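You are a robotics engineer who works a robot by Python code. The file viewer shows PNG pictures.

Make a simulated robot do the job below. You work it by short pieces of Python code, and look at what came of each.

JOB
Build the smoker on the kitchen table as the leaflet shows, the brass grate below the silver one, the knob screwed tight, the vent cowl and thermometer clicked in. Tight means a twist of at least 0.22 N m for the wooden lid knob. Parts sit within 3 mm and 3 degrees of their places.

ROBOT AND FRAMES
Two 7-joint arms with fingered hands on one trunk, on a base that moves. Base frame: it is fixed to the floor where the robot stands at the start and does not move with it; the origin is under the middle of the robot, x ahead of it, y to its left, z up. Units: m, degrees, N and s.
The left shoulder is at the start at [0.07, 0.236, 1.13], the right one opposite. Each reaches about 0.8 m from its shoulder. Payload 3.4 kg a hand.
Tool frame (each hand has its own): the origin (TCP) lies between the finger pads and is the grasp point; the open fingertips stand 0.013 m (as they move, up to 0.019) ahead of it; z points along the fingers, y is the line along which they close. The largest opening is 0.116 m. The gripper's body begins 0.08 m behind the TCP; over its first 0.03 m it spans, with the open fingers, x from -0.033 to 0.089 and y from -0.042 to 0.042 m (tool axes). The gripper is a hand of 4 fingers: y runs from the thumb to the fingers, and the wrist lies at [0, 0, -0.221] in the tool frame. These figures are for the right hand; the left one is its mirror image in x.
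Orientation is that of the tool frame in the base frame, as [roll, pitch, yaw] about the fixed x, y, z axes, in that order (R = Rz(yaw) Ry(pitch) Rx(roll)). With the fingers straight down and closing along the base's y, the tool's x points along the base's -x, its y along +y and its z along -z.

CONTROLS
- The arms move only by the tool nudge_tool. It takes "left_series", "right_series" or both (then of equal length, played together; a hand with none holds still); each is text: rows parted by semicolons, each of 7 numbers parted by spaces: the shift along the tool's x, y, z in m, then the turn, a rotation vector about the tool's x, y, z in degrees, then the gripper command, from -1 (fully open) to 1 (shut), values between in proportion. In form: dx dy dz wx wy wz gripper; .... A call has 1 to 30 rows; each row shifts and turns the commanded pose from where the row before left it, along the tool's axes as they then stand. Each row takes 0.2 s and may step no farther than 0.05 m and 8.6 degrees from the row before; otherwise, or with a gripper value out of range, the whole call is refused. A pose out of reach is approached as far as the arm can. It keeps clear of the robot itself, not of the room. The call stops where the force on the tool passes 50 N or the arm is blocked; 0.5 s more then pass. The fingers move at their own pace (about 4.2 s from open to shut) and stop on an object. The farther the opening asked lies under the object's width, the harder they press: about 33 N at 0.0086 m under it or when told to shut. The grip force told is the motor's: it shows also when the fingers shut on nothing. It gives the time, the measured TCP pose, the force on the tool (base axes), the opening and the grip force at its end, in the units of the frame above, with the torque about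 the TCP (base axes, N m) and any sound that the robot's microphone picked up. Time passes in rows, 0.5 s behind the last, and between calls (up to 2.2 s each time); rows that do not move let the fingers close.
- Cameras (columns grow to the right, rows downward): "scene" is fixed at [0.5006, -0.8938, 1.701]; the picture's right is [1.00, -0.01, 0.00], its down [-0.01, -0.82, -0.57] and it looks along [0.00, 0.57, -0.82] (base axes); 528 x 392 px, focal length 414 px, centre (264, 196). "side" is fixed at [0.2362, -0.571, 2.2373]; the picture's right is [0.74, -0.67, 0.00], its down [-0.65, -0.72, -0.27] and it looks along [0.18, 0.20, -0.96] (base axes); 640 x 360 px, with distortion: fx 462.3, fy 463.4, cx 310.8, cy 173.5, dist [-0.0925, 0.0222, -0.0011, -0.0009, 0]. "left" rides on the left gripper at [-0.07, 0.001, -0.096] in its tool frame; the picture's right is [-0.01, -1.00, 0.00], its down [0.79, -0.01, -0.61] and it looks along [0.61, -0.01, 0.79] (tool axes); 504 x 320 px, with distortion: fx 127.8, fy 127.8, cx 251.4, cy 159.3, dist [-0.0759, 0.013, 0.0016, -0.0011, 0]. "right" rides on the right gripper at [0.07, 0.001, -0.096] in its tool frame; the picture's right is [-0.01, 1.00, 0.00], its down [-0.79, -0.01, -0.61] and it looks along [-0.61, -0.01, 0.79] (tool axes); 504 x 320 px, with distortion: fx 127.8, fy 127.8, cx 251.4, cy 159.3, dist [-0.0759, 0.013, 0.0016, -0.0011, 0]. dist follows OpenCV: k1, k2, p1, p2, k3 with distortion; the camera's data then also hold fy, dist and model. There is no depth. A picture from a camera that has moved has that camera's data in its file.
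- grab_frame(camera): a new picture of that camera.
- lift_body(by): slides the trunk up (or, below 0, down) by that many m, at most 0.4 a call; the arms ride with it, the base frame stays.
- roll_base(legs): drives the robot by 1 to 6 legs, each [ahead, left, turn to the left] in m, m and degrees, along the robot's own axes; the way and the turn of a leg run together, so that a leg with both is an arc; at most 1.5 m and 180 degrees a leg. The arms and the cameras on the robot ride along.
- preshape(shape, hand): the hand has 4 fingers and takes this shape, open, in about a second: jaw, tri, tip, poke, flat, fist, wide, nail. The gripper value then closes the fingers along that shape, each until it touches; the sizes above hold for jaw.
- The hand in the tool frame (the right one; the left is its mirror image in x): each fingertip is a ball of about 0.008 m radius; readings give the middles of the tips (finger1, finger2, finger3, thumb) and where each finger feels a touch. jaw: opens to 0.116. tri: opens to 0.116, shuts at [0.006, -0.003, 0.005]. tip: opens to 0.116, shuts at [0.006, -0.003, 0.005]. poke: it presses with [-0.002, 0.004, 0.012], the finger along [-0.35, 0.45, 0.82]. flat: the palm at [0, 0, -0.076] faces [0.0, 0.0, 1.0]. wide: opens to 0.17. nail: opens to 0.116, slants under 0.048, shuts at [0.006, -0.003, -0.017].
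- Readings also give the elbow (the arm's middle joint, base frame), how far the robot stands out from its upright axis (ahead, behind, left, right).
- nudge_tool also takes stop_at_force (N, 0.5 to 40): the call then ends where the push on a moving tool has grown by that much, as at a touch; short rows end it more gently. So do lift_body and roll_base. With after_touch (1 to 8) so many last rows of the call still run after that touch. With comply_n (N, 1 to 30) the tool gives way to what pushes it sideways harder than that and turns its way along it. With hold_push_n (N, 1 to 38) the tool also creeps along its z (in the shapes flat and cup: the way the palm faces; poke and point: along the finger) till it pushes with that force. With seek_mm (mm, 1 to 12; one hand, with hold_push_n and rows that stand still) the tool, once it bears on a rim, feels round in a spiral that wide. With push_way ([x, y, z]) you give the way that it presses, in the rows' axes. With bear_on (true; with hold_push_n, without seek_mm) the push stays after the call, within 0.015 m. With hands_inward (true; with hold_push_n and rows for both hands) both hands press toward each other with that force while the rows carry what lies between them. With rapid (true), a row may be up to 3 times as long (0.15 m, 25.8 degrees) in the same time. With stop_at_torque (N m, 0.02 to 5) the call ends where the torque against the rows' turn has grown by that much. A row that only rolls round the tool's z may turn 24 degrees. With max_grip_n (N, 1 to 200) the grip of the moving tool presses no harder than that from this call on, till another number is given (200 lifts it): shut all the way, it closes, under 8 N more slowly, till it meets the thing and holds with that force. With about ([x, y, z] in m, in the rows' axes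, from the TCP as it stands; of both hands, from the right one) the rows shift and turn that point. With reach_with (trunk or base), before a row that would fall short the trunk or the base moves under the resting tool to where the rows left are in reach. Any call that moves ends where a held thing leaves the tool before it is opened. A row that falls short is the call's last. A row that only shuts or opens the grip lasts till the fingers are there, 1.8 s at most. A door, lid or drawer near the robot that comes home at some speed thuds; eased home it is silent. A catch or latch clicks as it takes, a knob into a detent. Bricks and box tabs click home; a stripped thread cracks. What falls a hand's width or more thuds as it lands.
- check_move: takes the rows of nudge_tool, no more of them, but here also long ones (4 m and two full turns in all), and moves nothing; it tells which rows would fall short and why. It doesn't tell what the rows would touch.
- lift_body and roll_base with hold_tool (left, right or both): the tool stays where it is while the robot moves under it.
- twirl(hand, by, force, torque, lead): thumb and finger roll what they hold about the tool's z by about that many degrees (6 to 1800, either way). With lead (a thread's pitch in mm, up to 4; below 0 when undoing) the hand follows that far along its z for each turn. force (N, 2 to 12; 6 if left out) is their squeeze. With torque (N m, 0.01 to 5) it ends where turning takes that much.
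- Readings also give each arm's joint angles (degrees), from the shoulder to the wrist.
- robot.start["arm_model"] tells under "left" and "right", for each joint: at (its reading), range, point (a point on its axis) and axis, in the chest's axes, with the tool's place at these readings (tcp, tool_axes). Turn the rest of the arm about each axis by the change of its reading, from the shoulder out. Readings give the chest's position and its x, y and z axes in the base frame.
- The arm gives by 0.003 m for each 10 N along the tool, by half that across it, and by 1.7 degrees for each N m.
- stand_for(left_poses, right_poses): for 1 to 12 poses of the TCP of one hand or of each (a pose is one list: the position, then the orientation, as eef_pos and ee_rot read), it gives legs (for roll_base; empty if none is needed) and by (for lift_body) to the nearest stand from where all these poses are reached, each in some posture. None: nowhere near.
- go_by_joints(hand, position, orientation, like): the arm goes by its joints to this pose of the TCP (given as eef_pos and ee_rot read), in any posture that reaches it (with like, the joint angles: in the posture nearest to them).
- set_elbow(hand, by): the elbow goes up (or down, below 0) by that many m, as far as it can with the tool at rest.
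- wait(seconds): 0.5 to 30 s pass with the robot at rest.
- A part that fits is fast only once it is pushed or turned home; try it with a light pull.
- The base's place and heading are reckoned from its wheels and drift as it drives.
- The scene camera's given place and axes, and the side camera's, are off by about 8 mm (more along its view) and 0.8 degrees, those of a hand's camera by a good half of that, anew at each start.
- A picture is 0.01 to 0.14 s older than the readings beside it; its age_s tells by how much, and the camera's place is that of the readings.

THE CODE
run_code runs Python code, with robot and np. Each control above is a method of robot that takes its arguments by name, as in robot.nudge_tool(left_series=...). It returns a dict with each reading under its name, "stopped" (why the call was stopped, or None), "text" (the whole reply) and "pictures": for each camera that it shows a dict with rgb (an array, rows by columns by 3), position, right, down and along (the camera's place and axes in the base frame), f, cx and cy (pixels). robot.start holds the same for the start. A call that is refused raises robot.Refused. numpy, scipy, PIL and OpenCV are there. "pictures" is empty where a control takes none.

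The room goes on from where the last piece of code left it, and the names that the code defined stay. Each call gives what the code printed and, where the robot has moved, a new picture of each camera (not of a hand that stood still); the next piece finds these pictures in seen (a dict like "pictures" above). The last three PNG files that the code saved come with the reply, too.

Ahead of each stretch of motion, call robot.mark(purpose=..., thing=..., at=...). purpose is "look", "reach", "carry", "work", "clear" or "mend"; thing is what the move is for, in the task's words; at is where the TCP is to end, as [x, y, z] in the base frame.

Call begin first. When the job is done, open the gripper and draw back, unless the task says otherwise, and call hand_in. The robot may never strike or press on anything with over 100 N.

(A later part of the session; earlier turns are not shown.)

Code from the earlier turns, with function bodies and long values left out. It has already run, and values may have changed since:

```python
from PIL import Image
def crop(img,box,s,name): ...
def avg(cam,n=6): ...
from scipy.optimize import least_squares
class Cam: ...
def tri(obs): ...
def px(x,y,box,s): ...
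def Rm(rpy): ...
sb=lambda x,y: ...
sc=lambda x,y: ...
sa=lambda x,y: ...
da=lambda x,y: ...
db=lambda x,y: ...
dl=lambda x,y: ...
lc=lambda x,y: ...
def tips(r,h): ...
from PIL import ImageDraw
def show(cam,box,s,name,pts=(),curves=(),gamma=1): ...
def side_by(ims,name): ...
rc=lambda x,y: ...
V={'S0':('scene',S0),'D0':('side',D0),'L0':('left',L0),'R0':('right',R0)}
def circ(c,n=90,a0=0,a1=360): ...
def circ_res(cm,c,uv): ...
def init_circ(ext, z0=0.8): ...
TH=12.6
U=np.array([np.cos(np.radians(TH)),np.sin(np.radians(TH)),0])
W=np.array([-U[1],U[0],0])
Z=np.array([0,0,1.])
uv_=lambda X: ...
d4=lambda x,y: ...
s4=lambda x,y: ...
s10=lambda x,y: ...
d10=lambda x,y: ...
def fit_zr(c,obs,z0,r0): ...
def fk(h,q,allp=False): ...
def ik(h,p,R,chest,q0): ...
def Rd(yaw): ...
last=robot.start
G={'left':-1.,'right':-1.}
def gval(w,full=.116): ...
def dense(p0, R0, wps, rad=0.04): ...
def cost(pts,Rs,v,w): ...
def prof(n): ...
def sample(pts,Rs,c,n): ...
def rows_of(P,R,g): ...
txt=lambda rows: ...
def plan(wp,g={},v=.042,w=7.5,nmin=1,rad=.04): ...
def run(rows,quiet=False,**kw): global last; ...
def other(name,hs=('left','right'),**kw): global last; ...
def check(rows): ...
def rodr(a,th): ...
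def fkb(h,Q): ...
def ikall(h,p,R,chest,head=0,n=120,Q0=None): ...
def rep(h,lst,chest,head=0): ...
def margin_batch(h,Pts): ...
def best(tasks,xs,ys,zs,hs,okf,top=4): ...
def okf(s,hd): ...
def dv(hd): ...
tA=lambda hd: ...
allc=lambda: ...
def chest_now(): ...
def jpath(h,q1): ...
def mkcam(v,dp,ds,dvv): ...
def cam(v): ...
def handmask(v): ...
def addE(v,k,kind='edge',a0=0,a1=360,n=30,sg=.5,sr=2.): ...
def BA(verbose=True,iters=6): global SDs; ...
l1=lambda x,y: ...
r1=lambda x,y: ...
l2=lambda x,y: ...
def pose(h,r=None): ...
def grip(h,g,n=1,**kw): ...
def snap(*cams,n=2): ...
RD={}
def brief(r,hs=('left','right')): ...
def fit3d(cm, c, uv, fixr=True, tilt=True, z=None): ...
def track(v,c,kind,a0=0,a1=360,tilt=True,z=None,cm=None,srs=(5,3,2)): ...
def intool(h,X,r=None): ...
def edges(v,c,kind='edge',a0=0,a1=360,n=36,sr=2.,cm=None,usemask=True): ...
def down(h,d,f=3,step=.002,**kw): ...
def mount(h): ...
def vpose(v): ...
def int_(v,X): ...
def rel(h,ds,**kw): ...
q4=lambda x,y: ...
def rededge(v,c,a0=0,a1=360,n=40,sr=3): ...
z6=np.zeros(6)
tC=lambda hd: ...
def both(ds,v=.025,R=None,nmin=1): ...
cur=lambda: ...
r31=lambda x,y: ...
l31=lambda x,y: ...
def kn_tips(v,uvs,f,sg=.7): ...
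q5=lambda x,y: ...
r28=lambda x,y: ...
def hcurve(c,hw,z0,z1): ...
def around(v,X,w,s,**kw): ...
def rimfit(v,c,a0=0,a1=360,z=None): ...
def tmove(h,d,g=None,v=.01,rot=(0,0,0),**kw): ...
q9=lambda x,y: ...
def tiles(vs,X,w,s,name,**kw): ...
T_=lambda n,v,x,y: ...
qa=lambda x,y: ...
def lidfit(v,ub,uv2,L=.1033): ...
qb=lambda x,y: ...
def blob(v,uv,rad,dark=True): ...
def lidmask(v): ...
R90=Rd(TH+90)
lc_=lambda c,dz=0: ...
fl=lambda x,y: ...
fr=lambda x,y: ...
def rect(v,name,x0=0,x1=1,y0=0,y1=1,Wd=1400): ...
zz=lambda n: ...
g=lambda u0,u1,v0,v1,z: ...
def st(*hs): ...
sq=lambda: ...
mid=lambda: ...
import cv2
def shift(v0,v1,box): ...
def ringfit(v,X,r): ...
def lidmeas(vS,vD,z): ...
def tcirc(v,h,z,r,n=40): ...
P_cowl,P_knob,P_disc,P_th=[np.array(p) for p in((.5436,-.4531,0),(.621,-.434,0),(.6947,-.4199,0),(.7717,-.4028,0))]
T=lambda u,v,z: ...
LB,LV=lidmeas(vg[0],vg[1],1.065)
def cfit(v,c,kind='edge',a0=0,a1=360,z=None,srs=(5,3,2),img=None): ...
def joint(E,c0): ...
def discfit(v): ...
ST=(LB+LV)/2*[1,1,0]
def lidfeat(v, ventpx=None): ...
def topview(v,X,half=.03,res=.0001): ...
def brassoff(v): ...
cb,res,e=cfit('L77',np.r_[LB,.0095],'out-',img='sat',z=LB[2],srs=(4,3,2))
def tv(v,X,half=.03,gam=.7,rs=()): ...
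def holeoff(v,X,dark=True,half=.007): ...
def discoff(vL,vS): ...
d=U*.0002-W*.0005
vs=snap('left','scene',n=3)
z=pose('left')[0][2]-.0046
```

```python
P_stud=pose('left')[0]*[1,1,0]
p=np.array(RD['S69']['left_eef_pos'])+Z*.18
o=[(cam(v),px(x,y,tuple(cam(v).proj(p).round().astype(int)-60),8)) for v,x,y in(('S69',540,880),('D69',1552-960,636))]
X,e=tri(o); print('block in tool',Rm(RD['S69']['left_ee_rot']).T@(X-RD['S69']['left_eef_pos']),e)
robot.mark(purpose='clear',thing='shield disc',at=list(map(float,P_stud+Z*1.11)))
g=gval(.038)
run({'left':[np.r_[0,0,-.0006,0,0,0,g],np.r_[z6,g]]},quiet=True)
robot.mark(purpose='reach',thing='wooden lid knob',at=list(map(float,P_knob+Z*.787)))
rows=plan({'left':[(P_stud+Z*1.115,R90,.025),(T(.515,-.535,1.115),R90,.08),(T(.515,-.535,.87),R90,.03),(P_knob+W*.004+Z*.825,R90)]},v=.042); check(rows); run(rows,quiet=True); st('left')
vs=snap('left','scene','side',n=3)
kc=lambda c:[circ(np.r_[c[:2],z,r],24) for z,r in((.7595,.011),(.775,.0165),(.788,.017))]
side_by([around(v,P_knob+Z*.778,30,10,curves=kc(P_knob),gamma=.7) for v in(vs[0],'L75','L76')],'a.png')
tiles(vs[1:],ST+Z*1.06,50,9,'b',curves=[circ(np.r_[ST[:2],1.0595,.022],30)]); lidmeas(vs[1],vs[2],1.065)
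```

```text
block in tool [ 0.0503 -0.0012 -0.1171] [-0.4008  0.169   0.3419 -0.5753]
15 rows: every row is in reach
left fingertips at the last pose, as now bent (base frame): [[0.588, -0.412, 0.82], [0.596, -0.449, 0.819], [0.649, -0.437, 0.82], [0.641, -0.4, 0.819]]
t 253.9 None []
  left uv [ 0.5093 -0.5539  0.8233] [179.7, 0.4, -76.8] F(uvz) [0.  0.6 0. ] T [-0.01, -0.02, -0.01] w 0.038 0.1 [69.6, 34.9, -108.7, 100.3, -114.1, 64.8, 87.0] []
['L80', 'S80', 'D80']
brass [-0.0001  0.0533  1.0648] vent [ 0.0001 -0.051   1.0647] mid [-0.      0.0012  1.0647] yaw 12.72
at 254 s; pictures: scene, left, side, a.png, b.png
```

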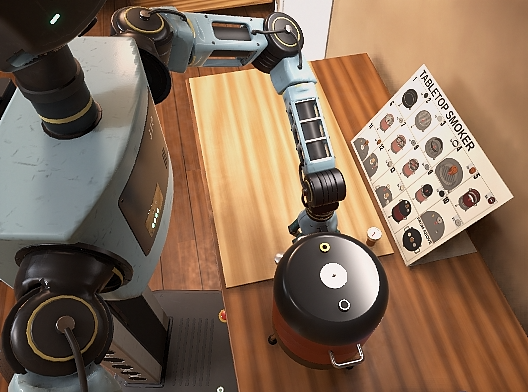

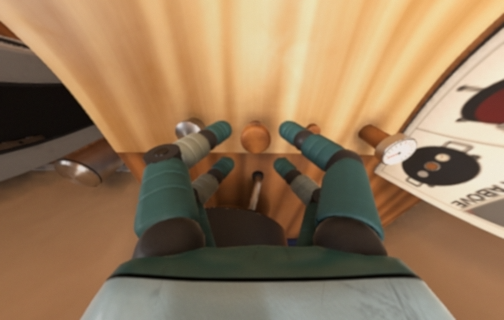

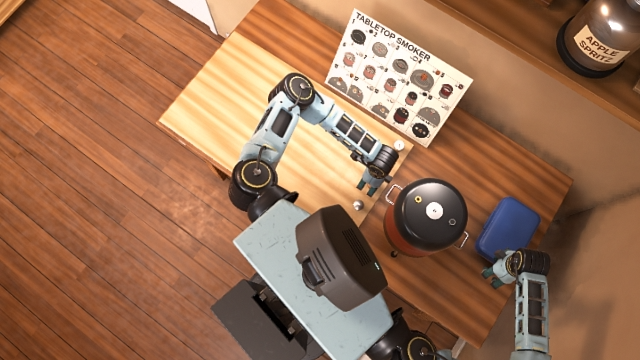

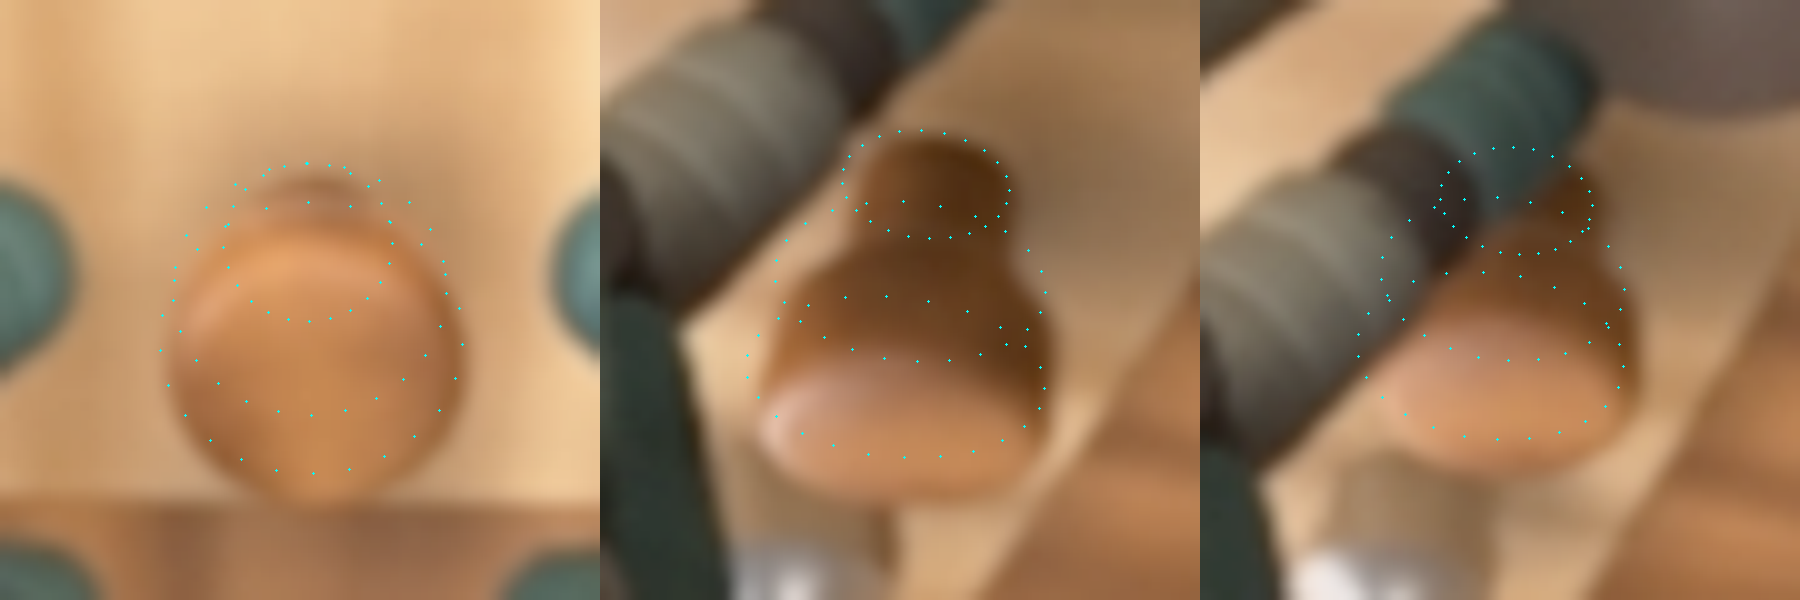

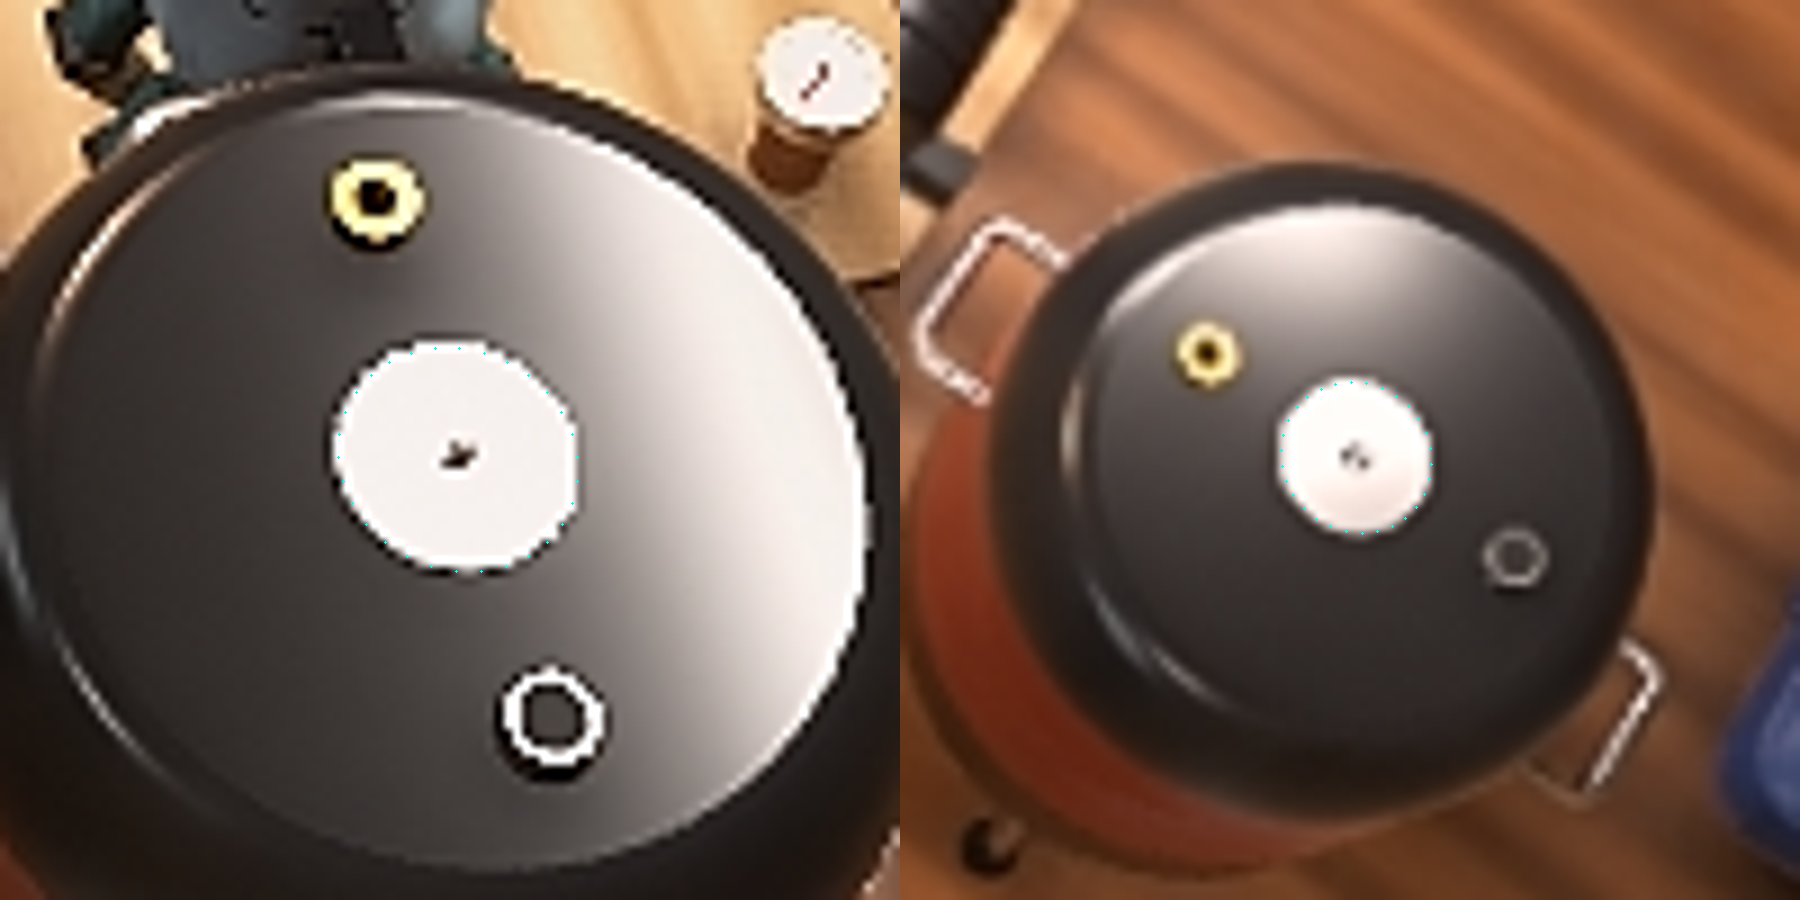

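```python
def tpx(v,X,w,s,i,pts):
    u0=tuple(cam(v).proj(X).round().astype(int)-w); return np.array([px(x-i*2*w*s,y,u0,s) for x,y in pts])
SIL={'L75':tpx('L75',P_knob+Z*.778,30,10,1,[(855,200),(862,165),(890,143),(930,135),(975,148),(1005,172),(1016,205),(1014,255),(1035,295),(1052,335),(1056,380),(1050,440),(1020,478),(970,497),(910,503),(850,497),(795,476),(762,445),(758,410),(766,350),(785,300),(815,268),(848,245)]),
 'L80':tpx('L80',P_knob+Z*.778,30,10,0,[(315,177),(280,183),(255,200),(215,235),(185,280),(168,340),(172,400),(205,460),(255,497),(315,508),(375,497),(425,462),(460,405),(466,345),(450,280),(420,235),(380,202),(350,183)])}
def sdist(v,uv,c,zs,rs):
    zz_=np.concatenate([np.linspace(a,b,8) for a,b in zip(zs[:-1],zs[1:])]); rr=np.concatenate([np.linspace(a,b,8) for a,b in zip(rs[:-1],rs[1:])]); cm=cam(v); d=cm.ray(uv)
    P=cm.pos+d[:,None]*((zz_+c[2]-cm.pos[2])/d[:,2:3])[...,None]; return (np.linalg.norm(P[...,:2]-c[:2],axis=2)-rr).min(1)*1000
def kprof(x): return [0,x[1],x[1]+1e-4,x[3],x[5],x[7]],[x[0],x[0],x[2],x[4],x[6],x[8]]
x0=np.array([.0105,.015,.013,.02,.016,.029,.017,.033,.014,*P_knob[:2],0,0])
f=lambda x:np.r_[np.concatenate([sdist(v,SIL[v],np.r_[x[9:11]+(x[11:13] if v=='L75' else 0),.7595],*kprof(x)) for v in SIL]),(x[:9]-x0[:9])*60,x[11:]*400]
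s=least_squares(f,x0,x_scale=.01); KP=kprof(s.x); print(np.round(KP,4),s.x[9:],np.std(s.fun))
P_k2=np.r_[s.x[9:11],0]; print(uv_(P_k2),int_('L80',P_k2+Z*.785))
kc=lambda c,z0=.7595:[circ(np.r_[c[:2],z0+z,r],24) for z,r in zip(*KP)]
side_by([around(v,P_knob+Z*.778,w,sc,curves=kc(P_k2 if v[0]=='L' else P_knob),gamma=.7) for v,w,sc in(('L80',30,10),('L74',30,10),('S0',12,25))],'a.png')
rect('L80','b.png',.38,1,.62,1,1800)
```

```text
[[0.     0.0211 0.0212 0.0257 0.0344 0.033 ]
 [0.0106 0.0106 0.0162 0.0169 0.0163 0.014 ]] [ 0.6219 -0.4351 -0.0008 -0.0005] 0.2628396669193396
[ 0.5121 -0.5603  0.    ] [ 0.006  -0.0016  0.0382]
at 254 s; pictures: a.png, b.png
```

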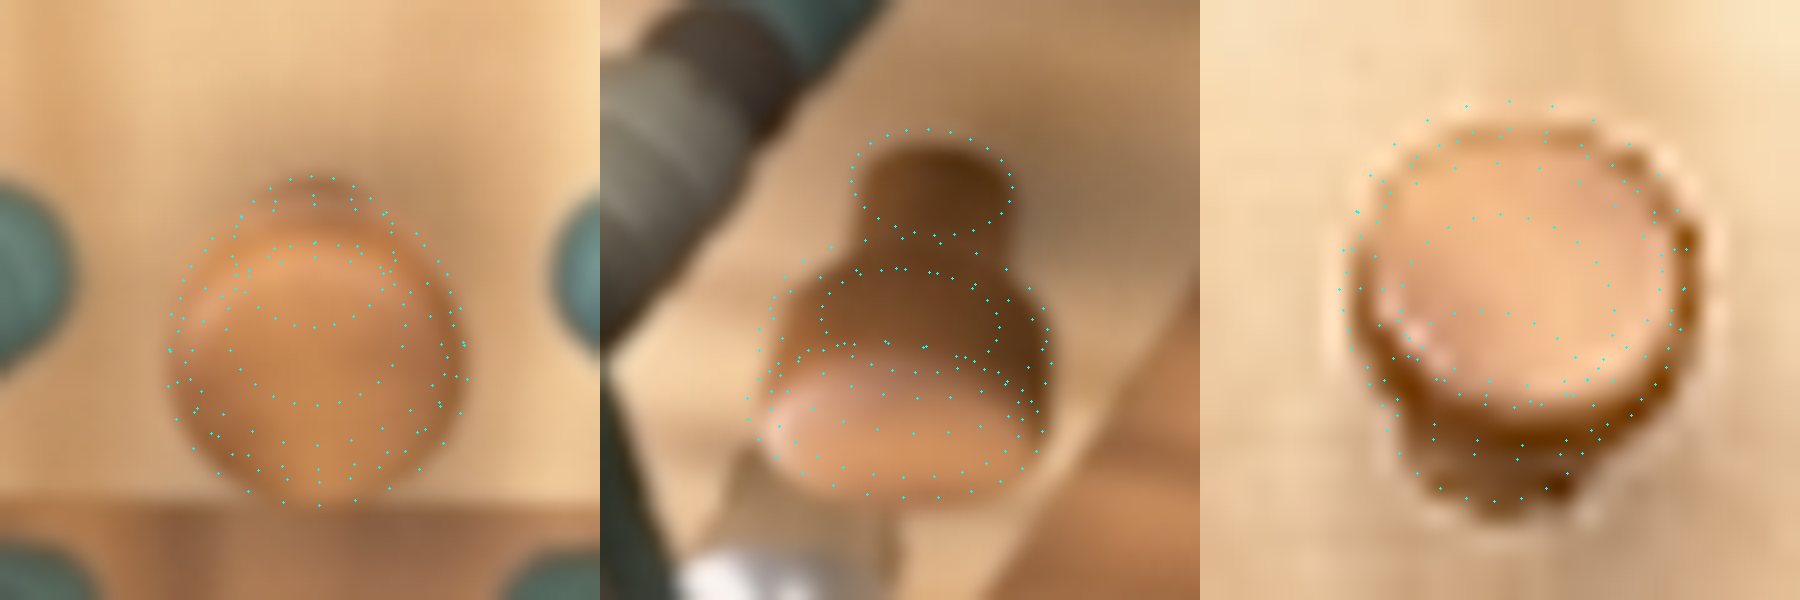

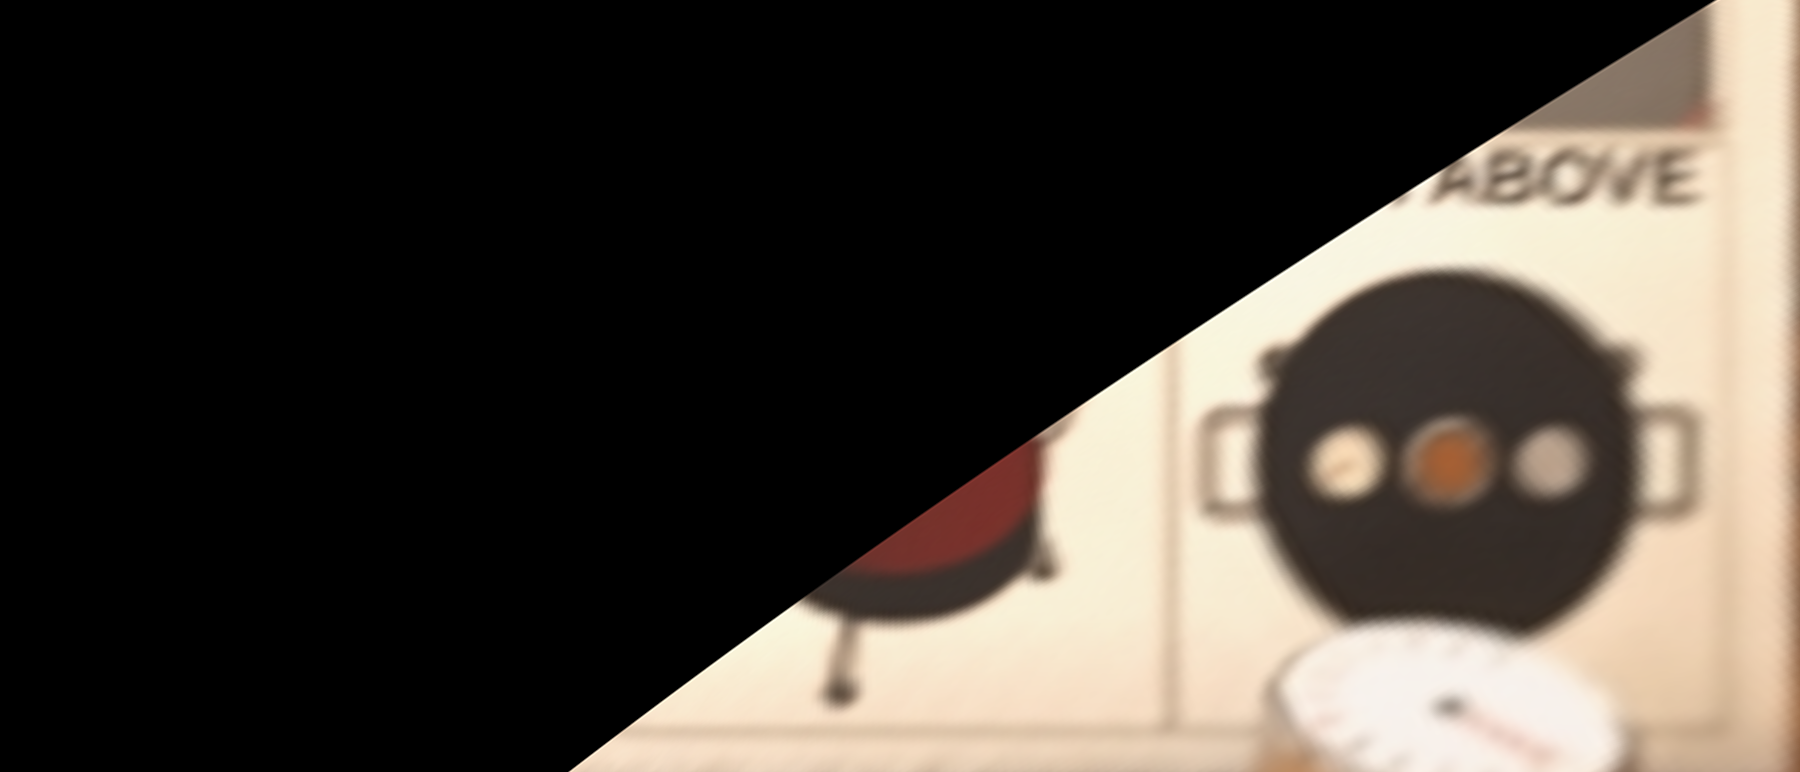

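```python
rows=plan({'left':[(P_k2+Z*.81,R90,.008),(P_k2+Z*.7908,R90)]},v=.015); run(rows,quiet=True); st('left')
v=snap('left',n=3)[0]; p,R=pose('left'); print(int_(v,P_k2+Z*.7865))
side_by([around(v,p-Z*.008,45,10,curves=kc(p),gamma=.7),around(v,p-Z*.008,45,10,gamma=.7)],'a.png')
```

```text
t 255.4 None []
  left uv [ 0.5142 -0.5614  0.7922] [-179.8, -0.1, -76.7] F(uvz) [-0.1  0.5  0.6] T [-0.02, -0.01, -0.01] w 0.038 0.2 [65.9, 31.4, -109.2, 93.6, -115.9, 61.1, 85.8] []
['L81']
[-0.0018  0.0014  0.0048]
at 255 s; pictures: scene, left, side, a.png
```

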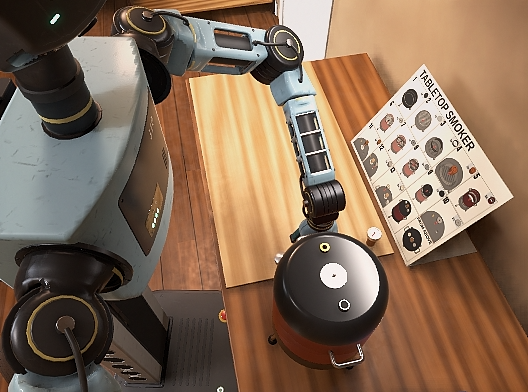

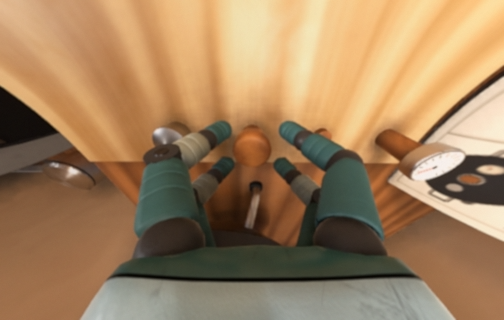

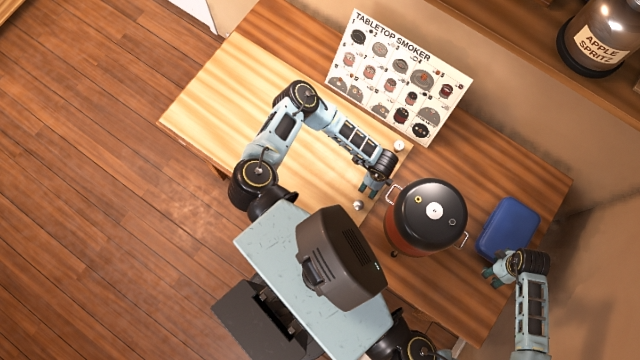

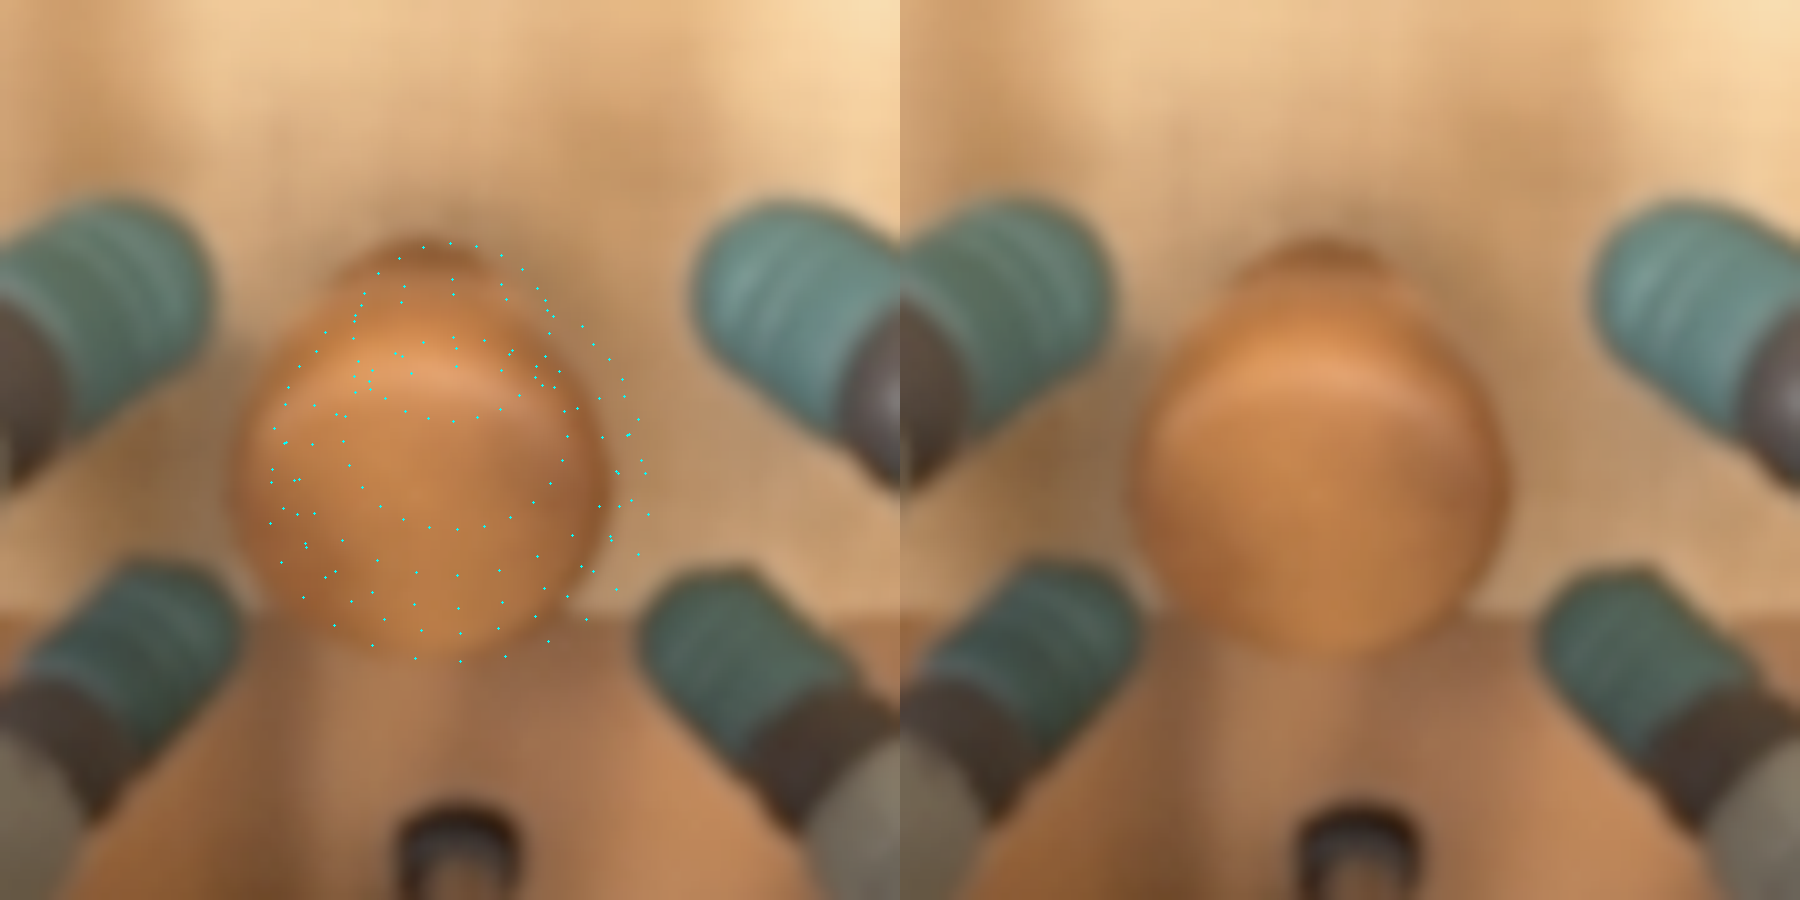

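```python
S=tpx('L81',p-Z*.008,45,10,1,[(1325,238),(1270,250),(1235,280),(1180,345),(1142,415),(1128,490),(1140,565),(1185,620),(1250,652),(1325,661),(1400,648),(1458,610),(1495,555),(1509,485),(1495,415),(1460,345),(1410,288),(1375,248)])
s=least_squares(lambda x:np.r_[sdist('L81',S,x,*KP),(x[2]-.7595)*700],np.r_[P_k2[:2],.7595],x_scale=.01); t=int_('L81',s.x+Z*.027); print(s.x,np.std(s.fun),t)
assert abs(t[0])<.003 and abs(t[1])<.004
run({'left':[np.r_[t[0]-.0002,t[1],t[2]-.004,0,0,0,G['left']],np.r_[z6,G['left']]]+[np.r_[z6,1]]*2},quiet=True,max_grip_n=10); st('left'); print(last['left_fingertips'])
v=snap('left',n=3)[0]; p,R=vpose(v)
side_by([around(v,p-Z*.008,45,10,curves=kc(p,p[2]-.031),gamma=.7),around(v,p-Z*.008,45,10,gamma=.7)],'a.png')
```

```text
[ 0.6208 -0.436   0.76  ] 0.3331145317833364 [-0.0012  0.0027  0.0043]
t 257.8 None []
  left uv [ 0.5104 -0.5597  0.7922] [-179.8, -0.1, -76.6] F(uvz) [ 1.1 -0.3  0.3] T [0.02, -0.02, -0.01] w 0.0061 9.8 [65.8, 31.9, -109.3, 94.5, -116.4, 61.2, 86.4] ['left_touch: [[-0.0136, 0.0072, 0.004], [0.0139, 0.0088, 0.0045], [0.014, -0.008, 0.0057], [-0.0152, -0.0035, 0.0037]]']
[[-0.0192, 0.0103, 0.0045], [0.0189, 0.0129, 0.0047], [0.0194, -0.0108, 0.0041], [-0.0205, -0.0063, 0.0033]]
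['L82']
at 258 s; pictures: scene, left, side, a.png
```

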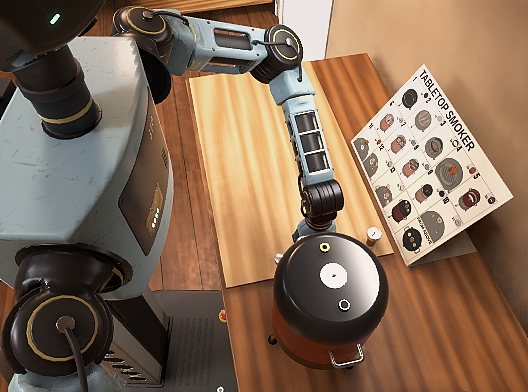

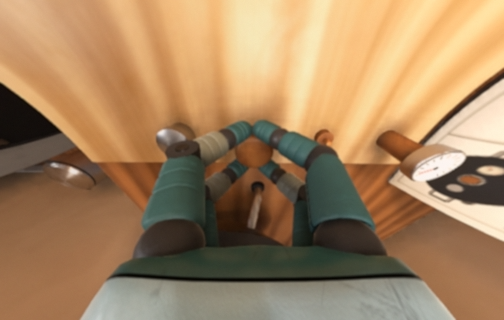

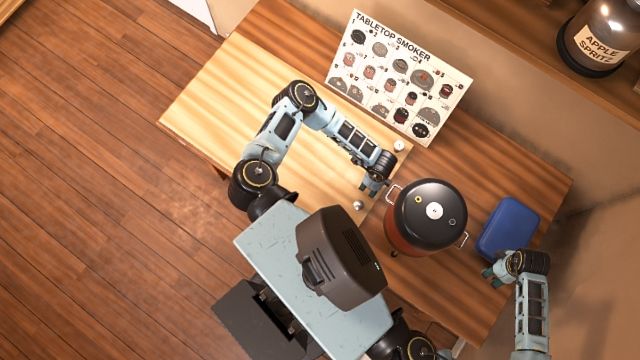

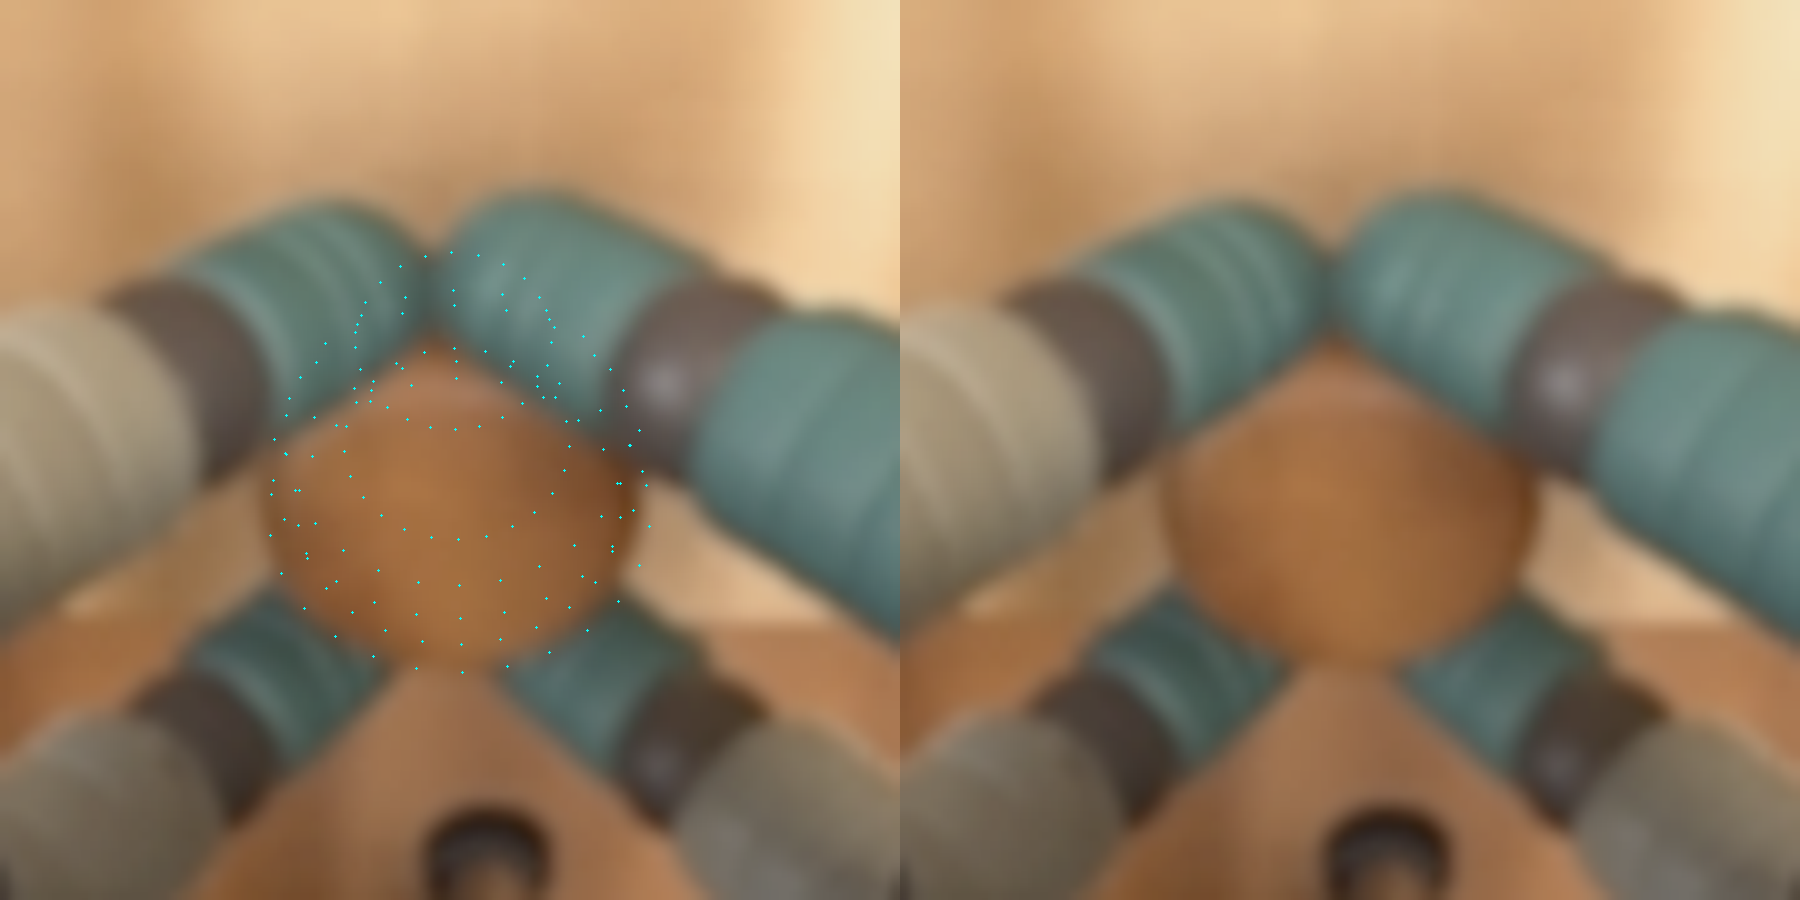

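```python
robot.mark(purpose='carry',thing='wooden lid knob',at=list(map(float,P_stud+Z*1.095)))
tmove('left',[0,0,-.022],v=.007,quiet=True); st('left')
v=snap('left',n=2)[0]; s=shift('L82',v,(240,140,270,170)); print(s)
if not last['stopped'] and np.abs(s[0]).max()<1.5 and '-,' not in str(last.get('left_touch')) and last['left_grip_width']>.003:
    p=pose('left')[0]
    rows=plan({'left':[(T(.515,-.535,.855),R90,.02),(T(.51,-.535,1.135),R90,.08),(P_stud+W*.03+Z*1.135,R90,.02),(P_stud+Z*1.113,R90)]},v=.038); check(rows); run(rows,quiet=True); st('left')
    vs=snap('left','scene','side',n=3); v=vs[0]; p,R=vpose(v); print(brassoff(v),uv_(p-ST))
    side_by([around(v,p-Z*.008,45,10,curves=kc(p,p[2]-.031),gamma=.7),around(vs[1],ST+Z*1.09,30,15,gamma=.7)],'a.png')
else: show(cam(v),(190,90,320,220),9,'a.png')
```

```text
t 259.4 None []
  left uv [ 0.511  -0.5588  0.8136] [-179.8, -0.2, -76.6] F(uvz) [-0.5 -0.2  0. ] T [0.01, 0.0, 0.02] w 0.0061 10.5 [67.9, 33.6, -108.3, 98.2, -115.4, 63.7, 86.9] ['left_touch: [[-0.0135, 0.0071, 0.0033], [0.0147, 0.0093, 0.0048], [0.0143, -0.0085, 0.0048], [-0.0154, -0.0038, 0.0042]]']
['L83']
(array([0.2298, 0.1003], dtype=float32), 0.9756576955055473)
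16 rows: every row is in reach
left fingertips at the last pose, as now bent (base frame): [[0.603, -0.599, 1.109], [0.609, -0.637, 1.109], [0.632, -0.631, 1.109], [0.618, -0.595, 1.11]]
t 263.2 None []
  left uv [ 0.4652 -0.7422  1.1134] [-179.9, -0.1, -77.2] F(uvz) [ 0.4  0.5 -0.1] T [0.0, -0.01, 0.02] w 0.0061 10.5 [98.6, 4.7, -88.7, 90.8, -81.7, 91.7, 99.1] ['left_touch: [[-0.0135, 0.0071, 0.0044], [0.0135, 0.0086, 0.0045], [0.0133, -0.008, 0.0047], [-0.0157, -0.0035, 0.0033]]']
['L84', 'S84', 'D84']
[-0.0021 -0.0024  0.0087] [-0.0039 -0.0031  1.1125]
at 263 s; pictures: scene, left, side, a.png
```

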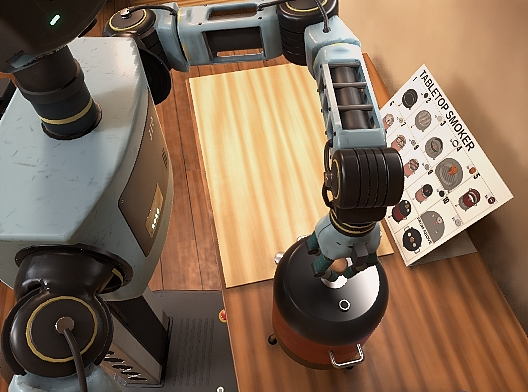

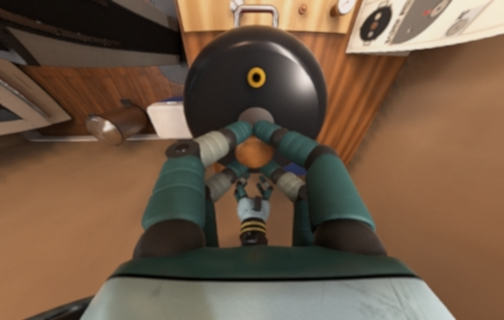

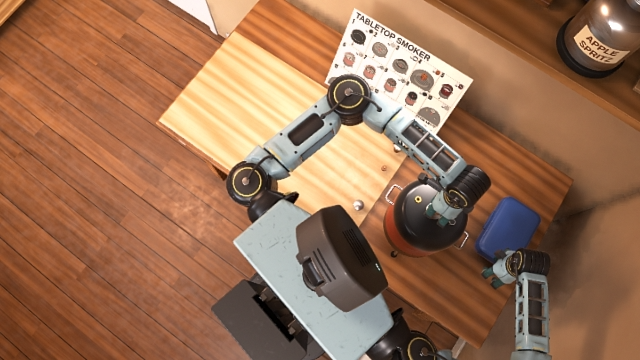

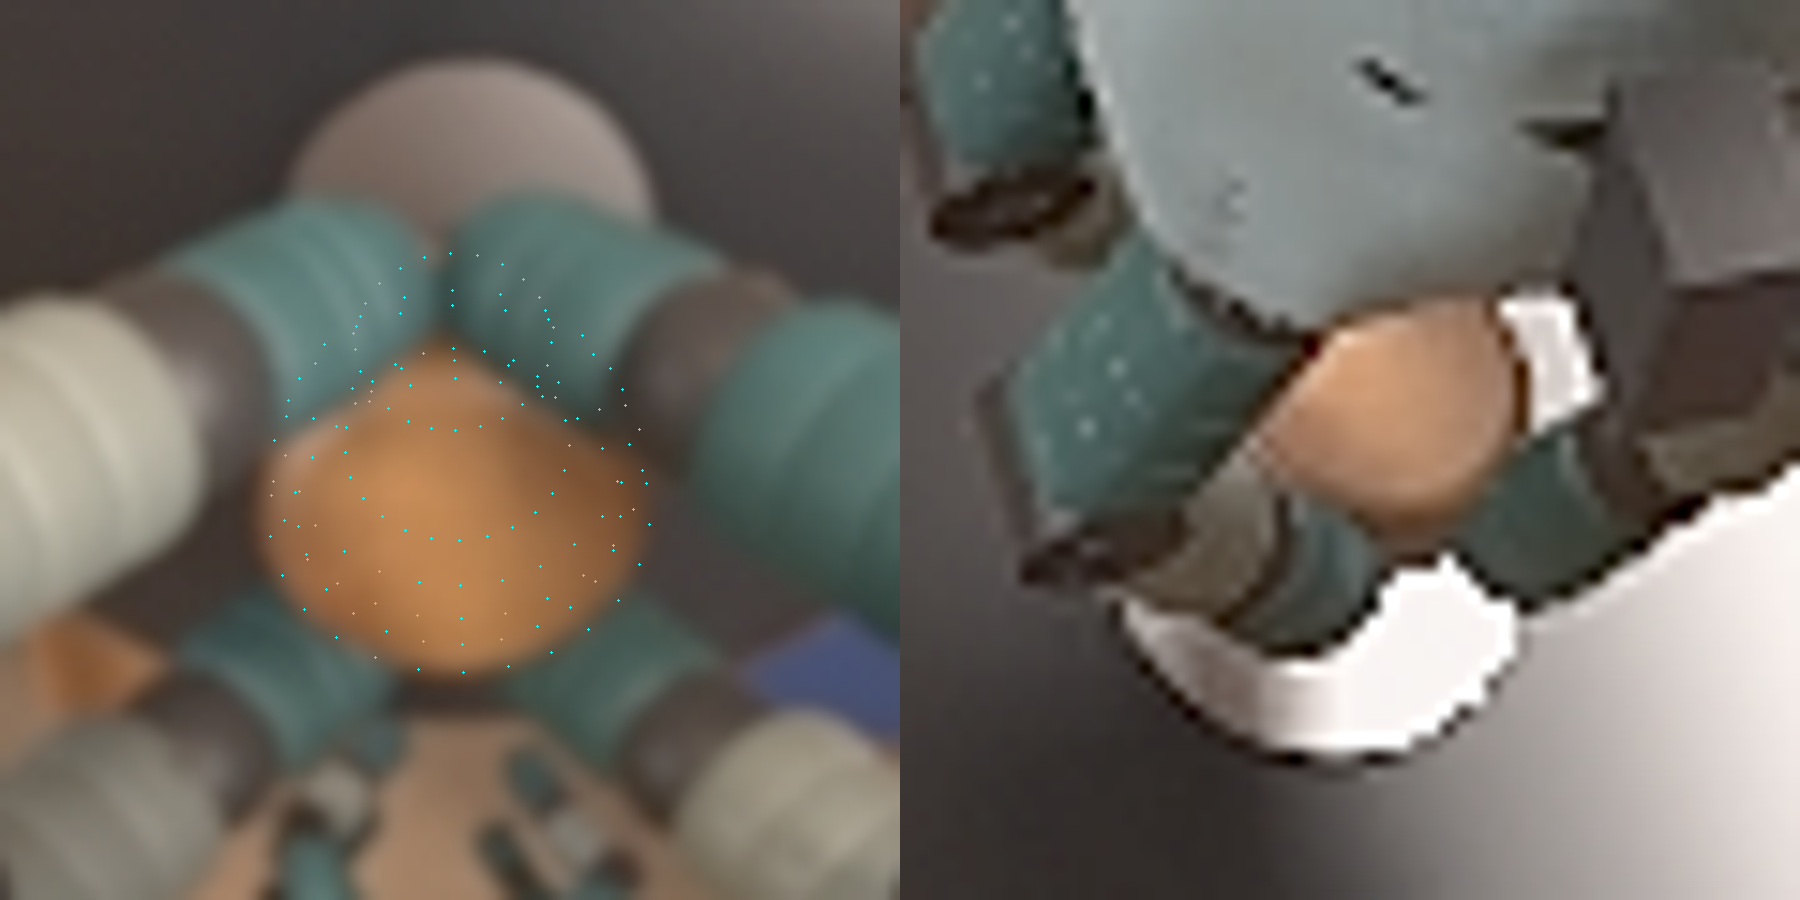

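```python
def tcpoff(v):
    p,R=vpose(v); return uv_(p-ST)-np.r_[brassoff(v)[:2],0]
for v in('L77','L78','L79','L84'): print(v,tcpoff(v),np.degrees(np.arctan2(-vpose(v)[1][1,0],-vpose(v)[1][0,0]))-TH)
d=U*.0029+W*.0005
rel('left',[d*.6-Z*.003,d*.4-Z*.004,-Z*.002],quiet=True); st('left')
vs=snap('left','scene',n=4); v=vs[0]; print(tcpoff(v)); b=brassoff(v); print(b)
side_by([tv(v,ST+U*b[0]+W*b[1]+Z*1.0595,rs=[.022]),tv(vs[1],ST+Z*(pose('left')[0][2]+.002),rs=[.0165]),tv('S0',P_knob+Z*.7935,rs=[.0165])],'a.png')
```

```text
L77 [0.0016 0.0003 1.0897] 90.20398460436742
L78 [-0.0002  0.0012  1.0789] 90.11366654258582
L79 [-0.0004  0.0004  1.0717] 90.14009719642335
L84 [-0.0018 -0.0008  1.1125] 89.67826386178412
t 264.1 None []
  left uv [ 0.4679 -0.7403  1.1044] [-179.8, -0.2, -77.3] F(uvz) [-0.1  0.2 -0.7] T [0.02, -0.02, -0.01] w 0.0061 10.5 [97.9, 5.1, -89.5, 91.1, -82.6, 90.8, 98.9] ['left_touch: [[-0.0148, 0.0065, 0.0046], [0.0136, 0.0089, 0.0055], [0.0144, -0.008, 0.0054], [-0.0155, -0.0044, 0.0037]]']
['L85', 'S85']
[0.0006 0.0002 1.1028]
[-0.0014 -0.0009  0.0086]
at 264 s; pictures: scene, left, side, a.png
```

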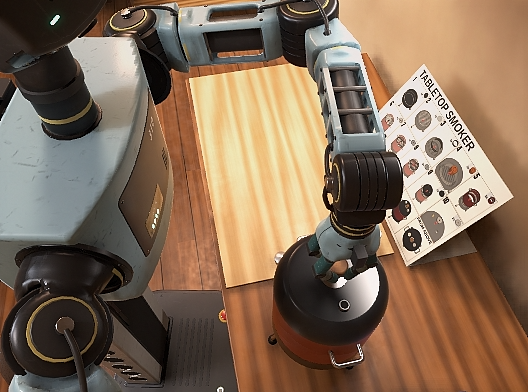

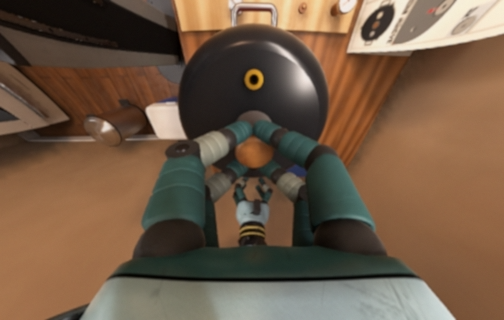

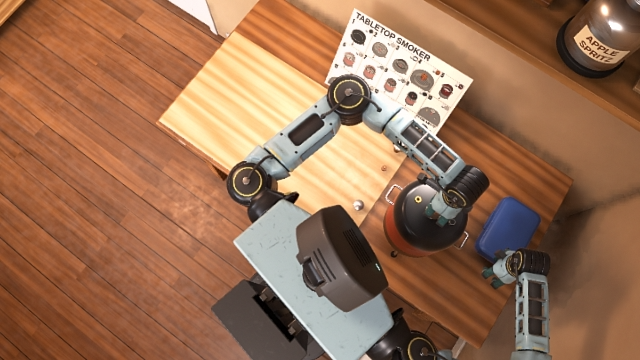

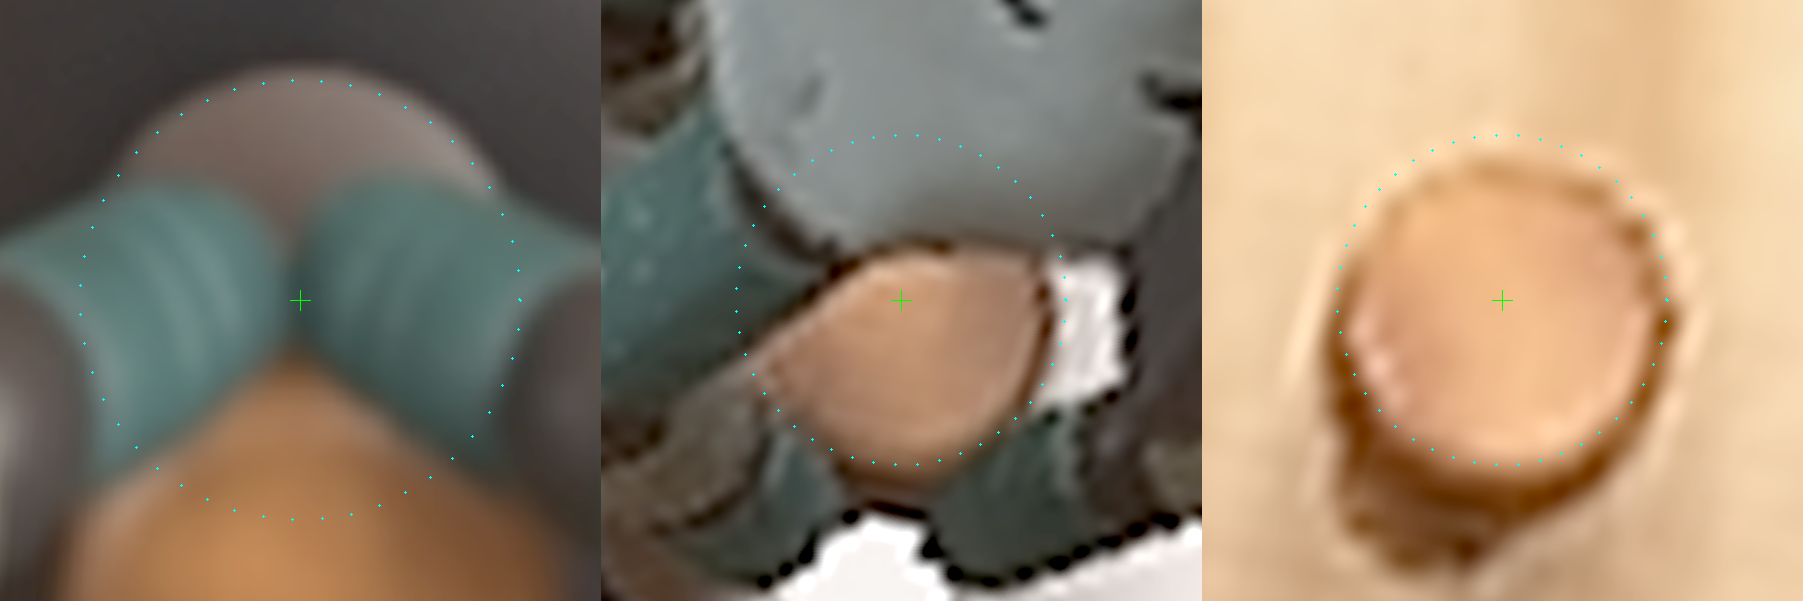

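```python
rel('left',[U*.0004-Z*.001]+[-Z*.0015]*9,quiet=True,stop_at_force=3); st('left')
vs=snap('left','scene',n=4); v=vs[0]; print(tcpoff(v),shift('L85',v,(240,140,270,170))); p=vpose(v)[0]
side_by([around(v,p-Z*.008,45,10,gamma=.7),around(vs[1],ST+Z*1.09,30,15,gamma=.7)],'a.png')
```

```text
t 266.2 stopped in row 8 (left hand): the force on the tool changed by as much as was asked; the commanded pose now lies on the row's line, as far along as the tool got ["stopped in row 8 (left hand): the force on the tool changed by as much as was asked; the commanded pose now lies on the row's line, as far along as the tool got"]
  left uv [ 0.4683 -0.7417  1.0977] [-179.8, -0.2, -77.3] F(uvz) [-0.1  0.9 -0.3] T [0.01, -0.02, -0.01] w 0.0061 9.3 [97.2, 5.2, -90.1, 91.2, -83.2, 90.1, 98.8] ['left_touch: [[-0.0144, 0.007, 0.0042], [0.0139, 0.0087, 0.0056], [0.0134, -0.0078, 0.005], [-0.015, -0.004, 0.0041]]']
['L86', 'S86']
[0.0005 0.0009 1.097 ] (array([ 0.0466, -0.0259], dtype=float32), 0.9941368182746397)
at 266 s; pictures: scene, left, side, a.png
```

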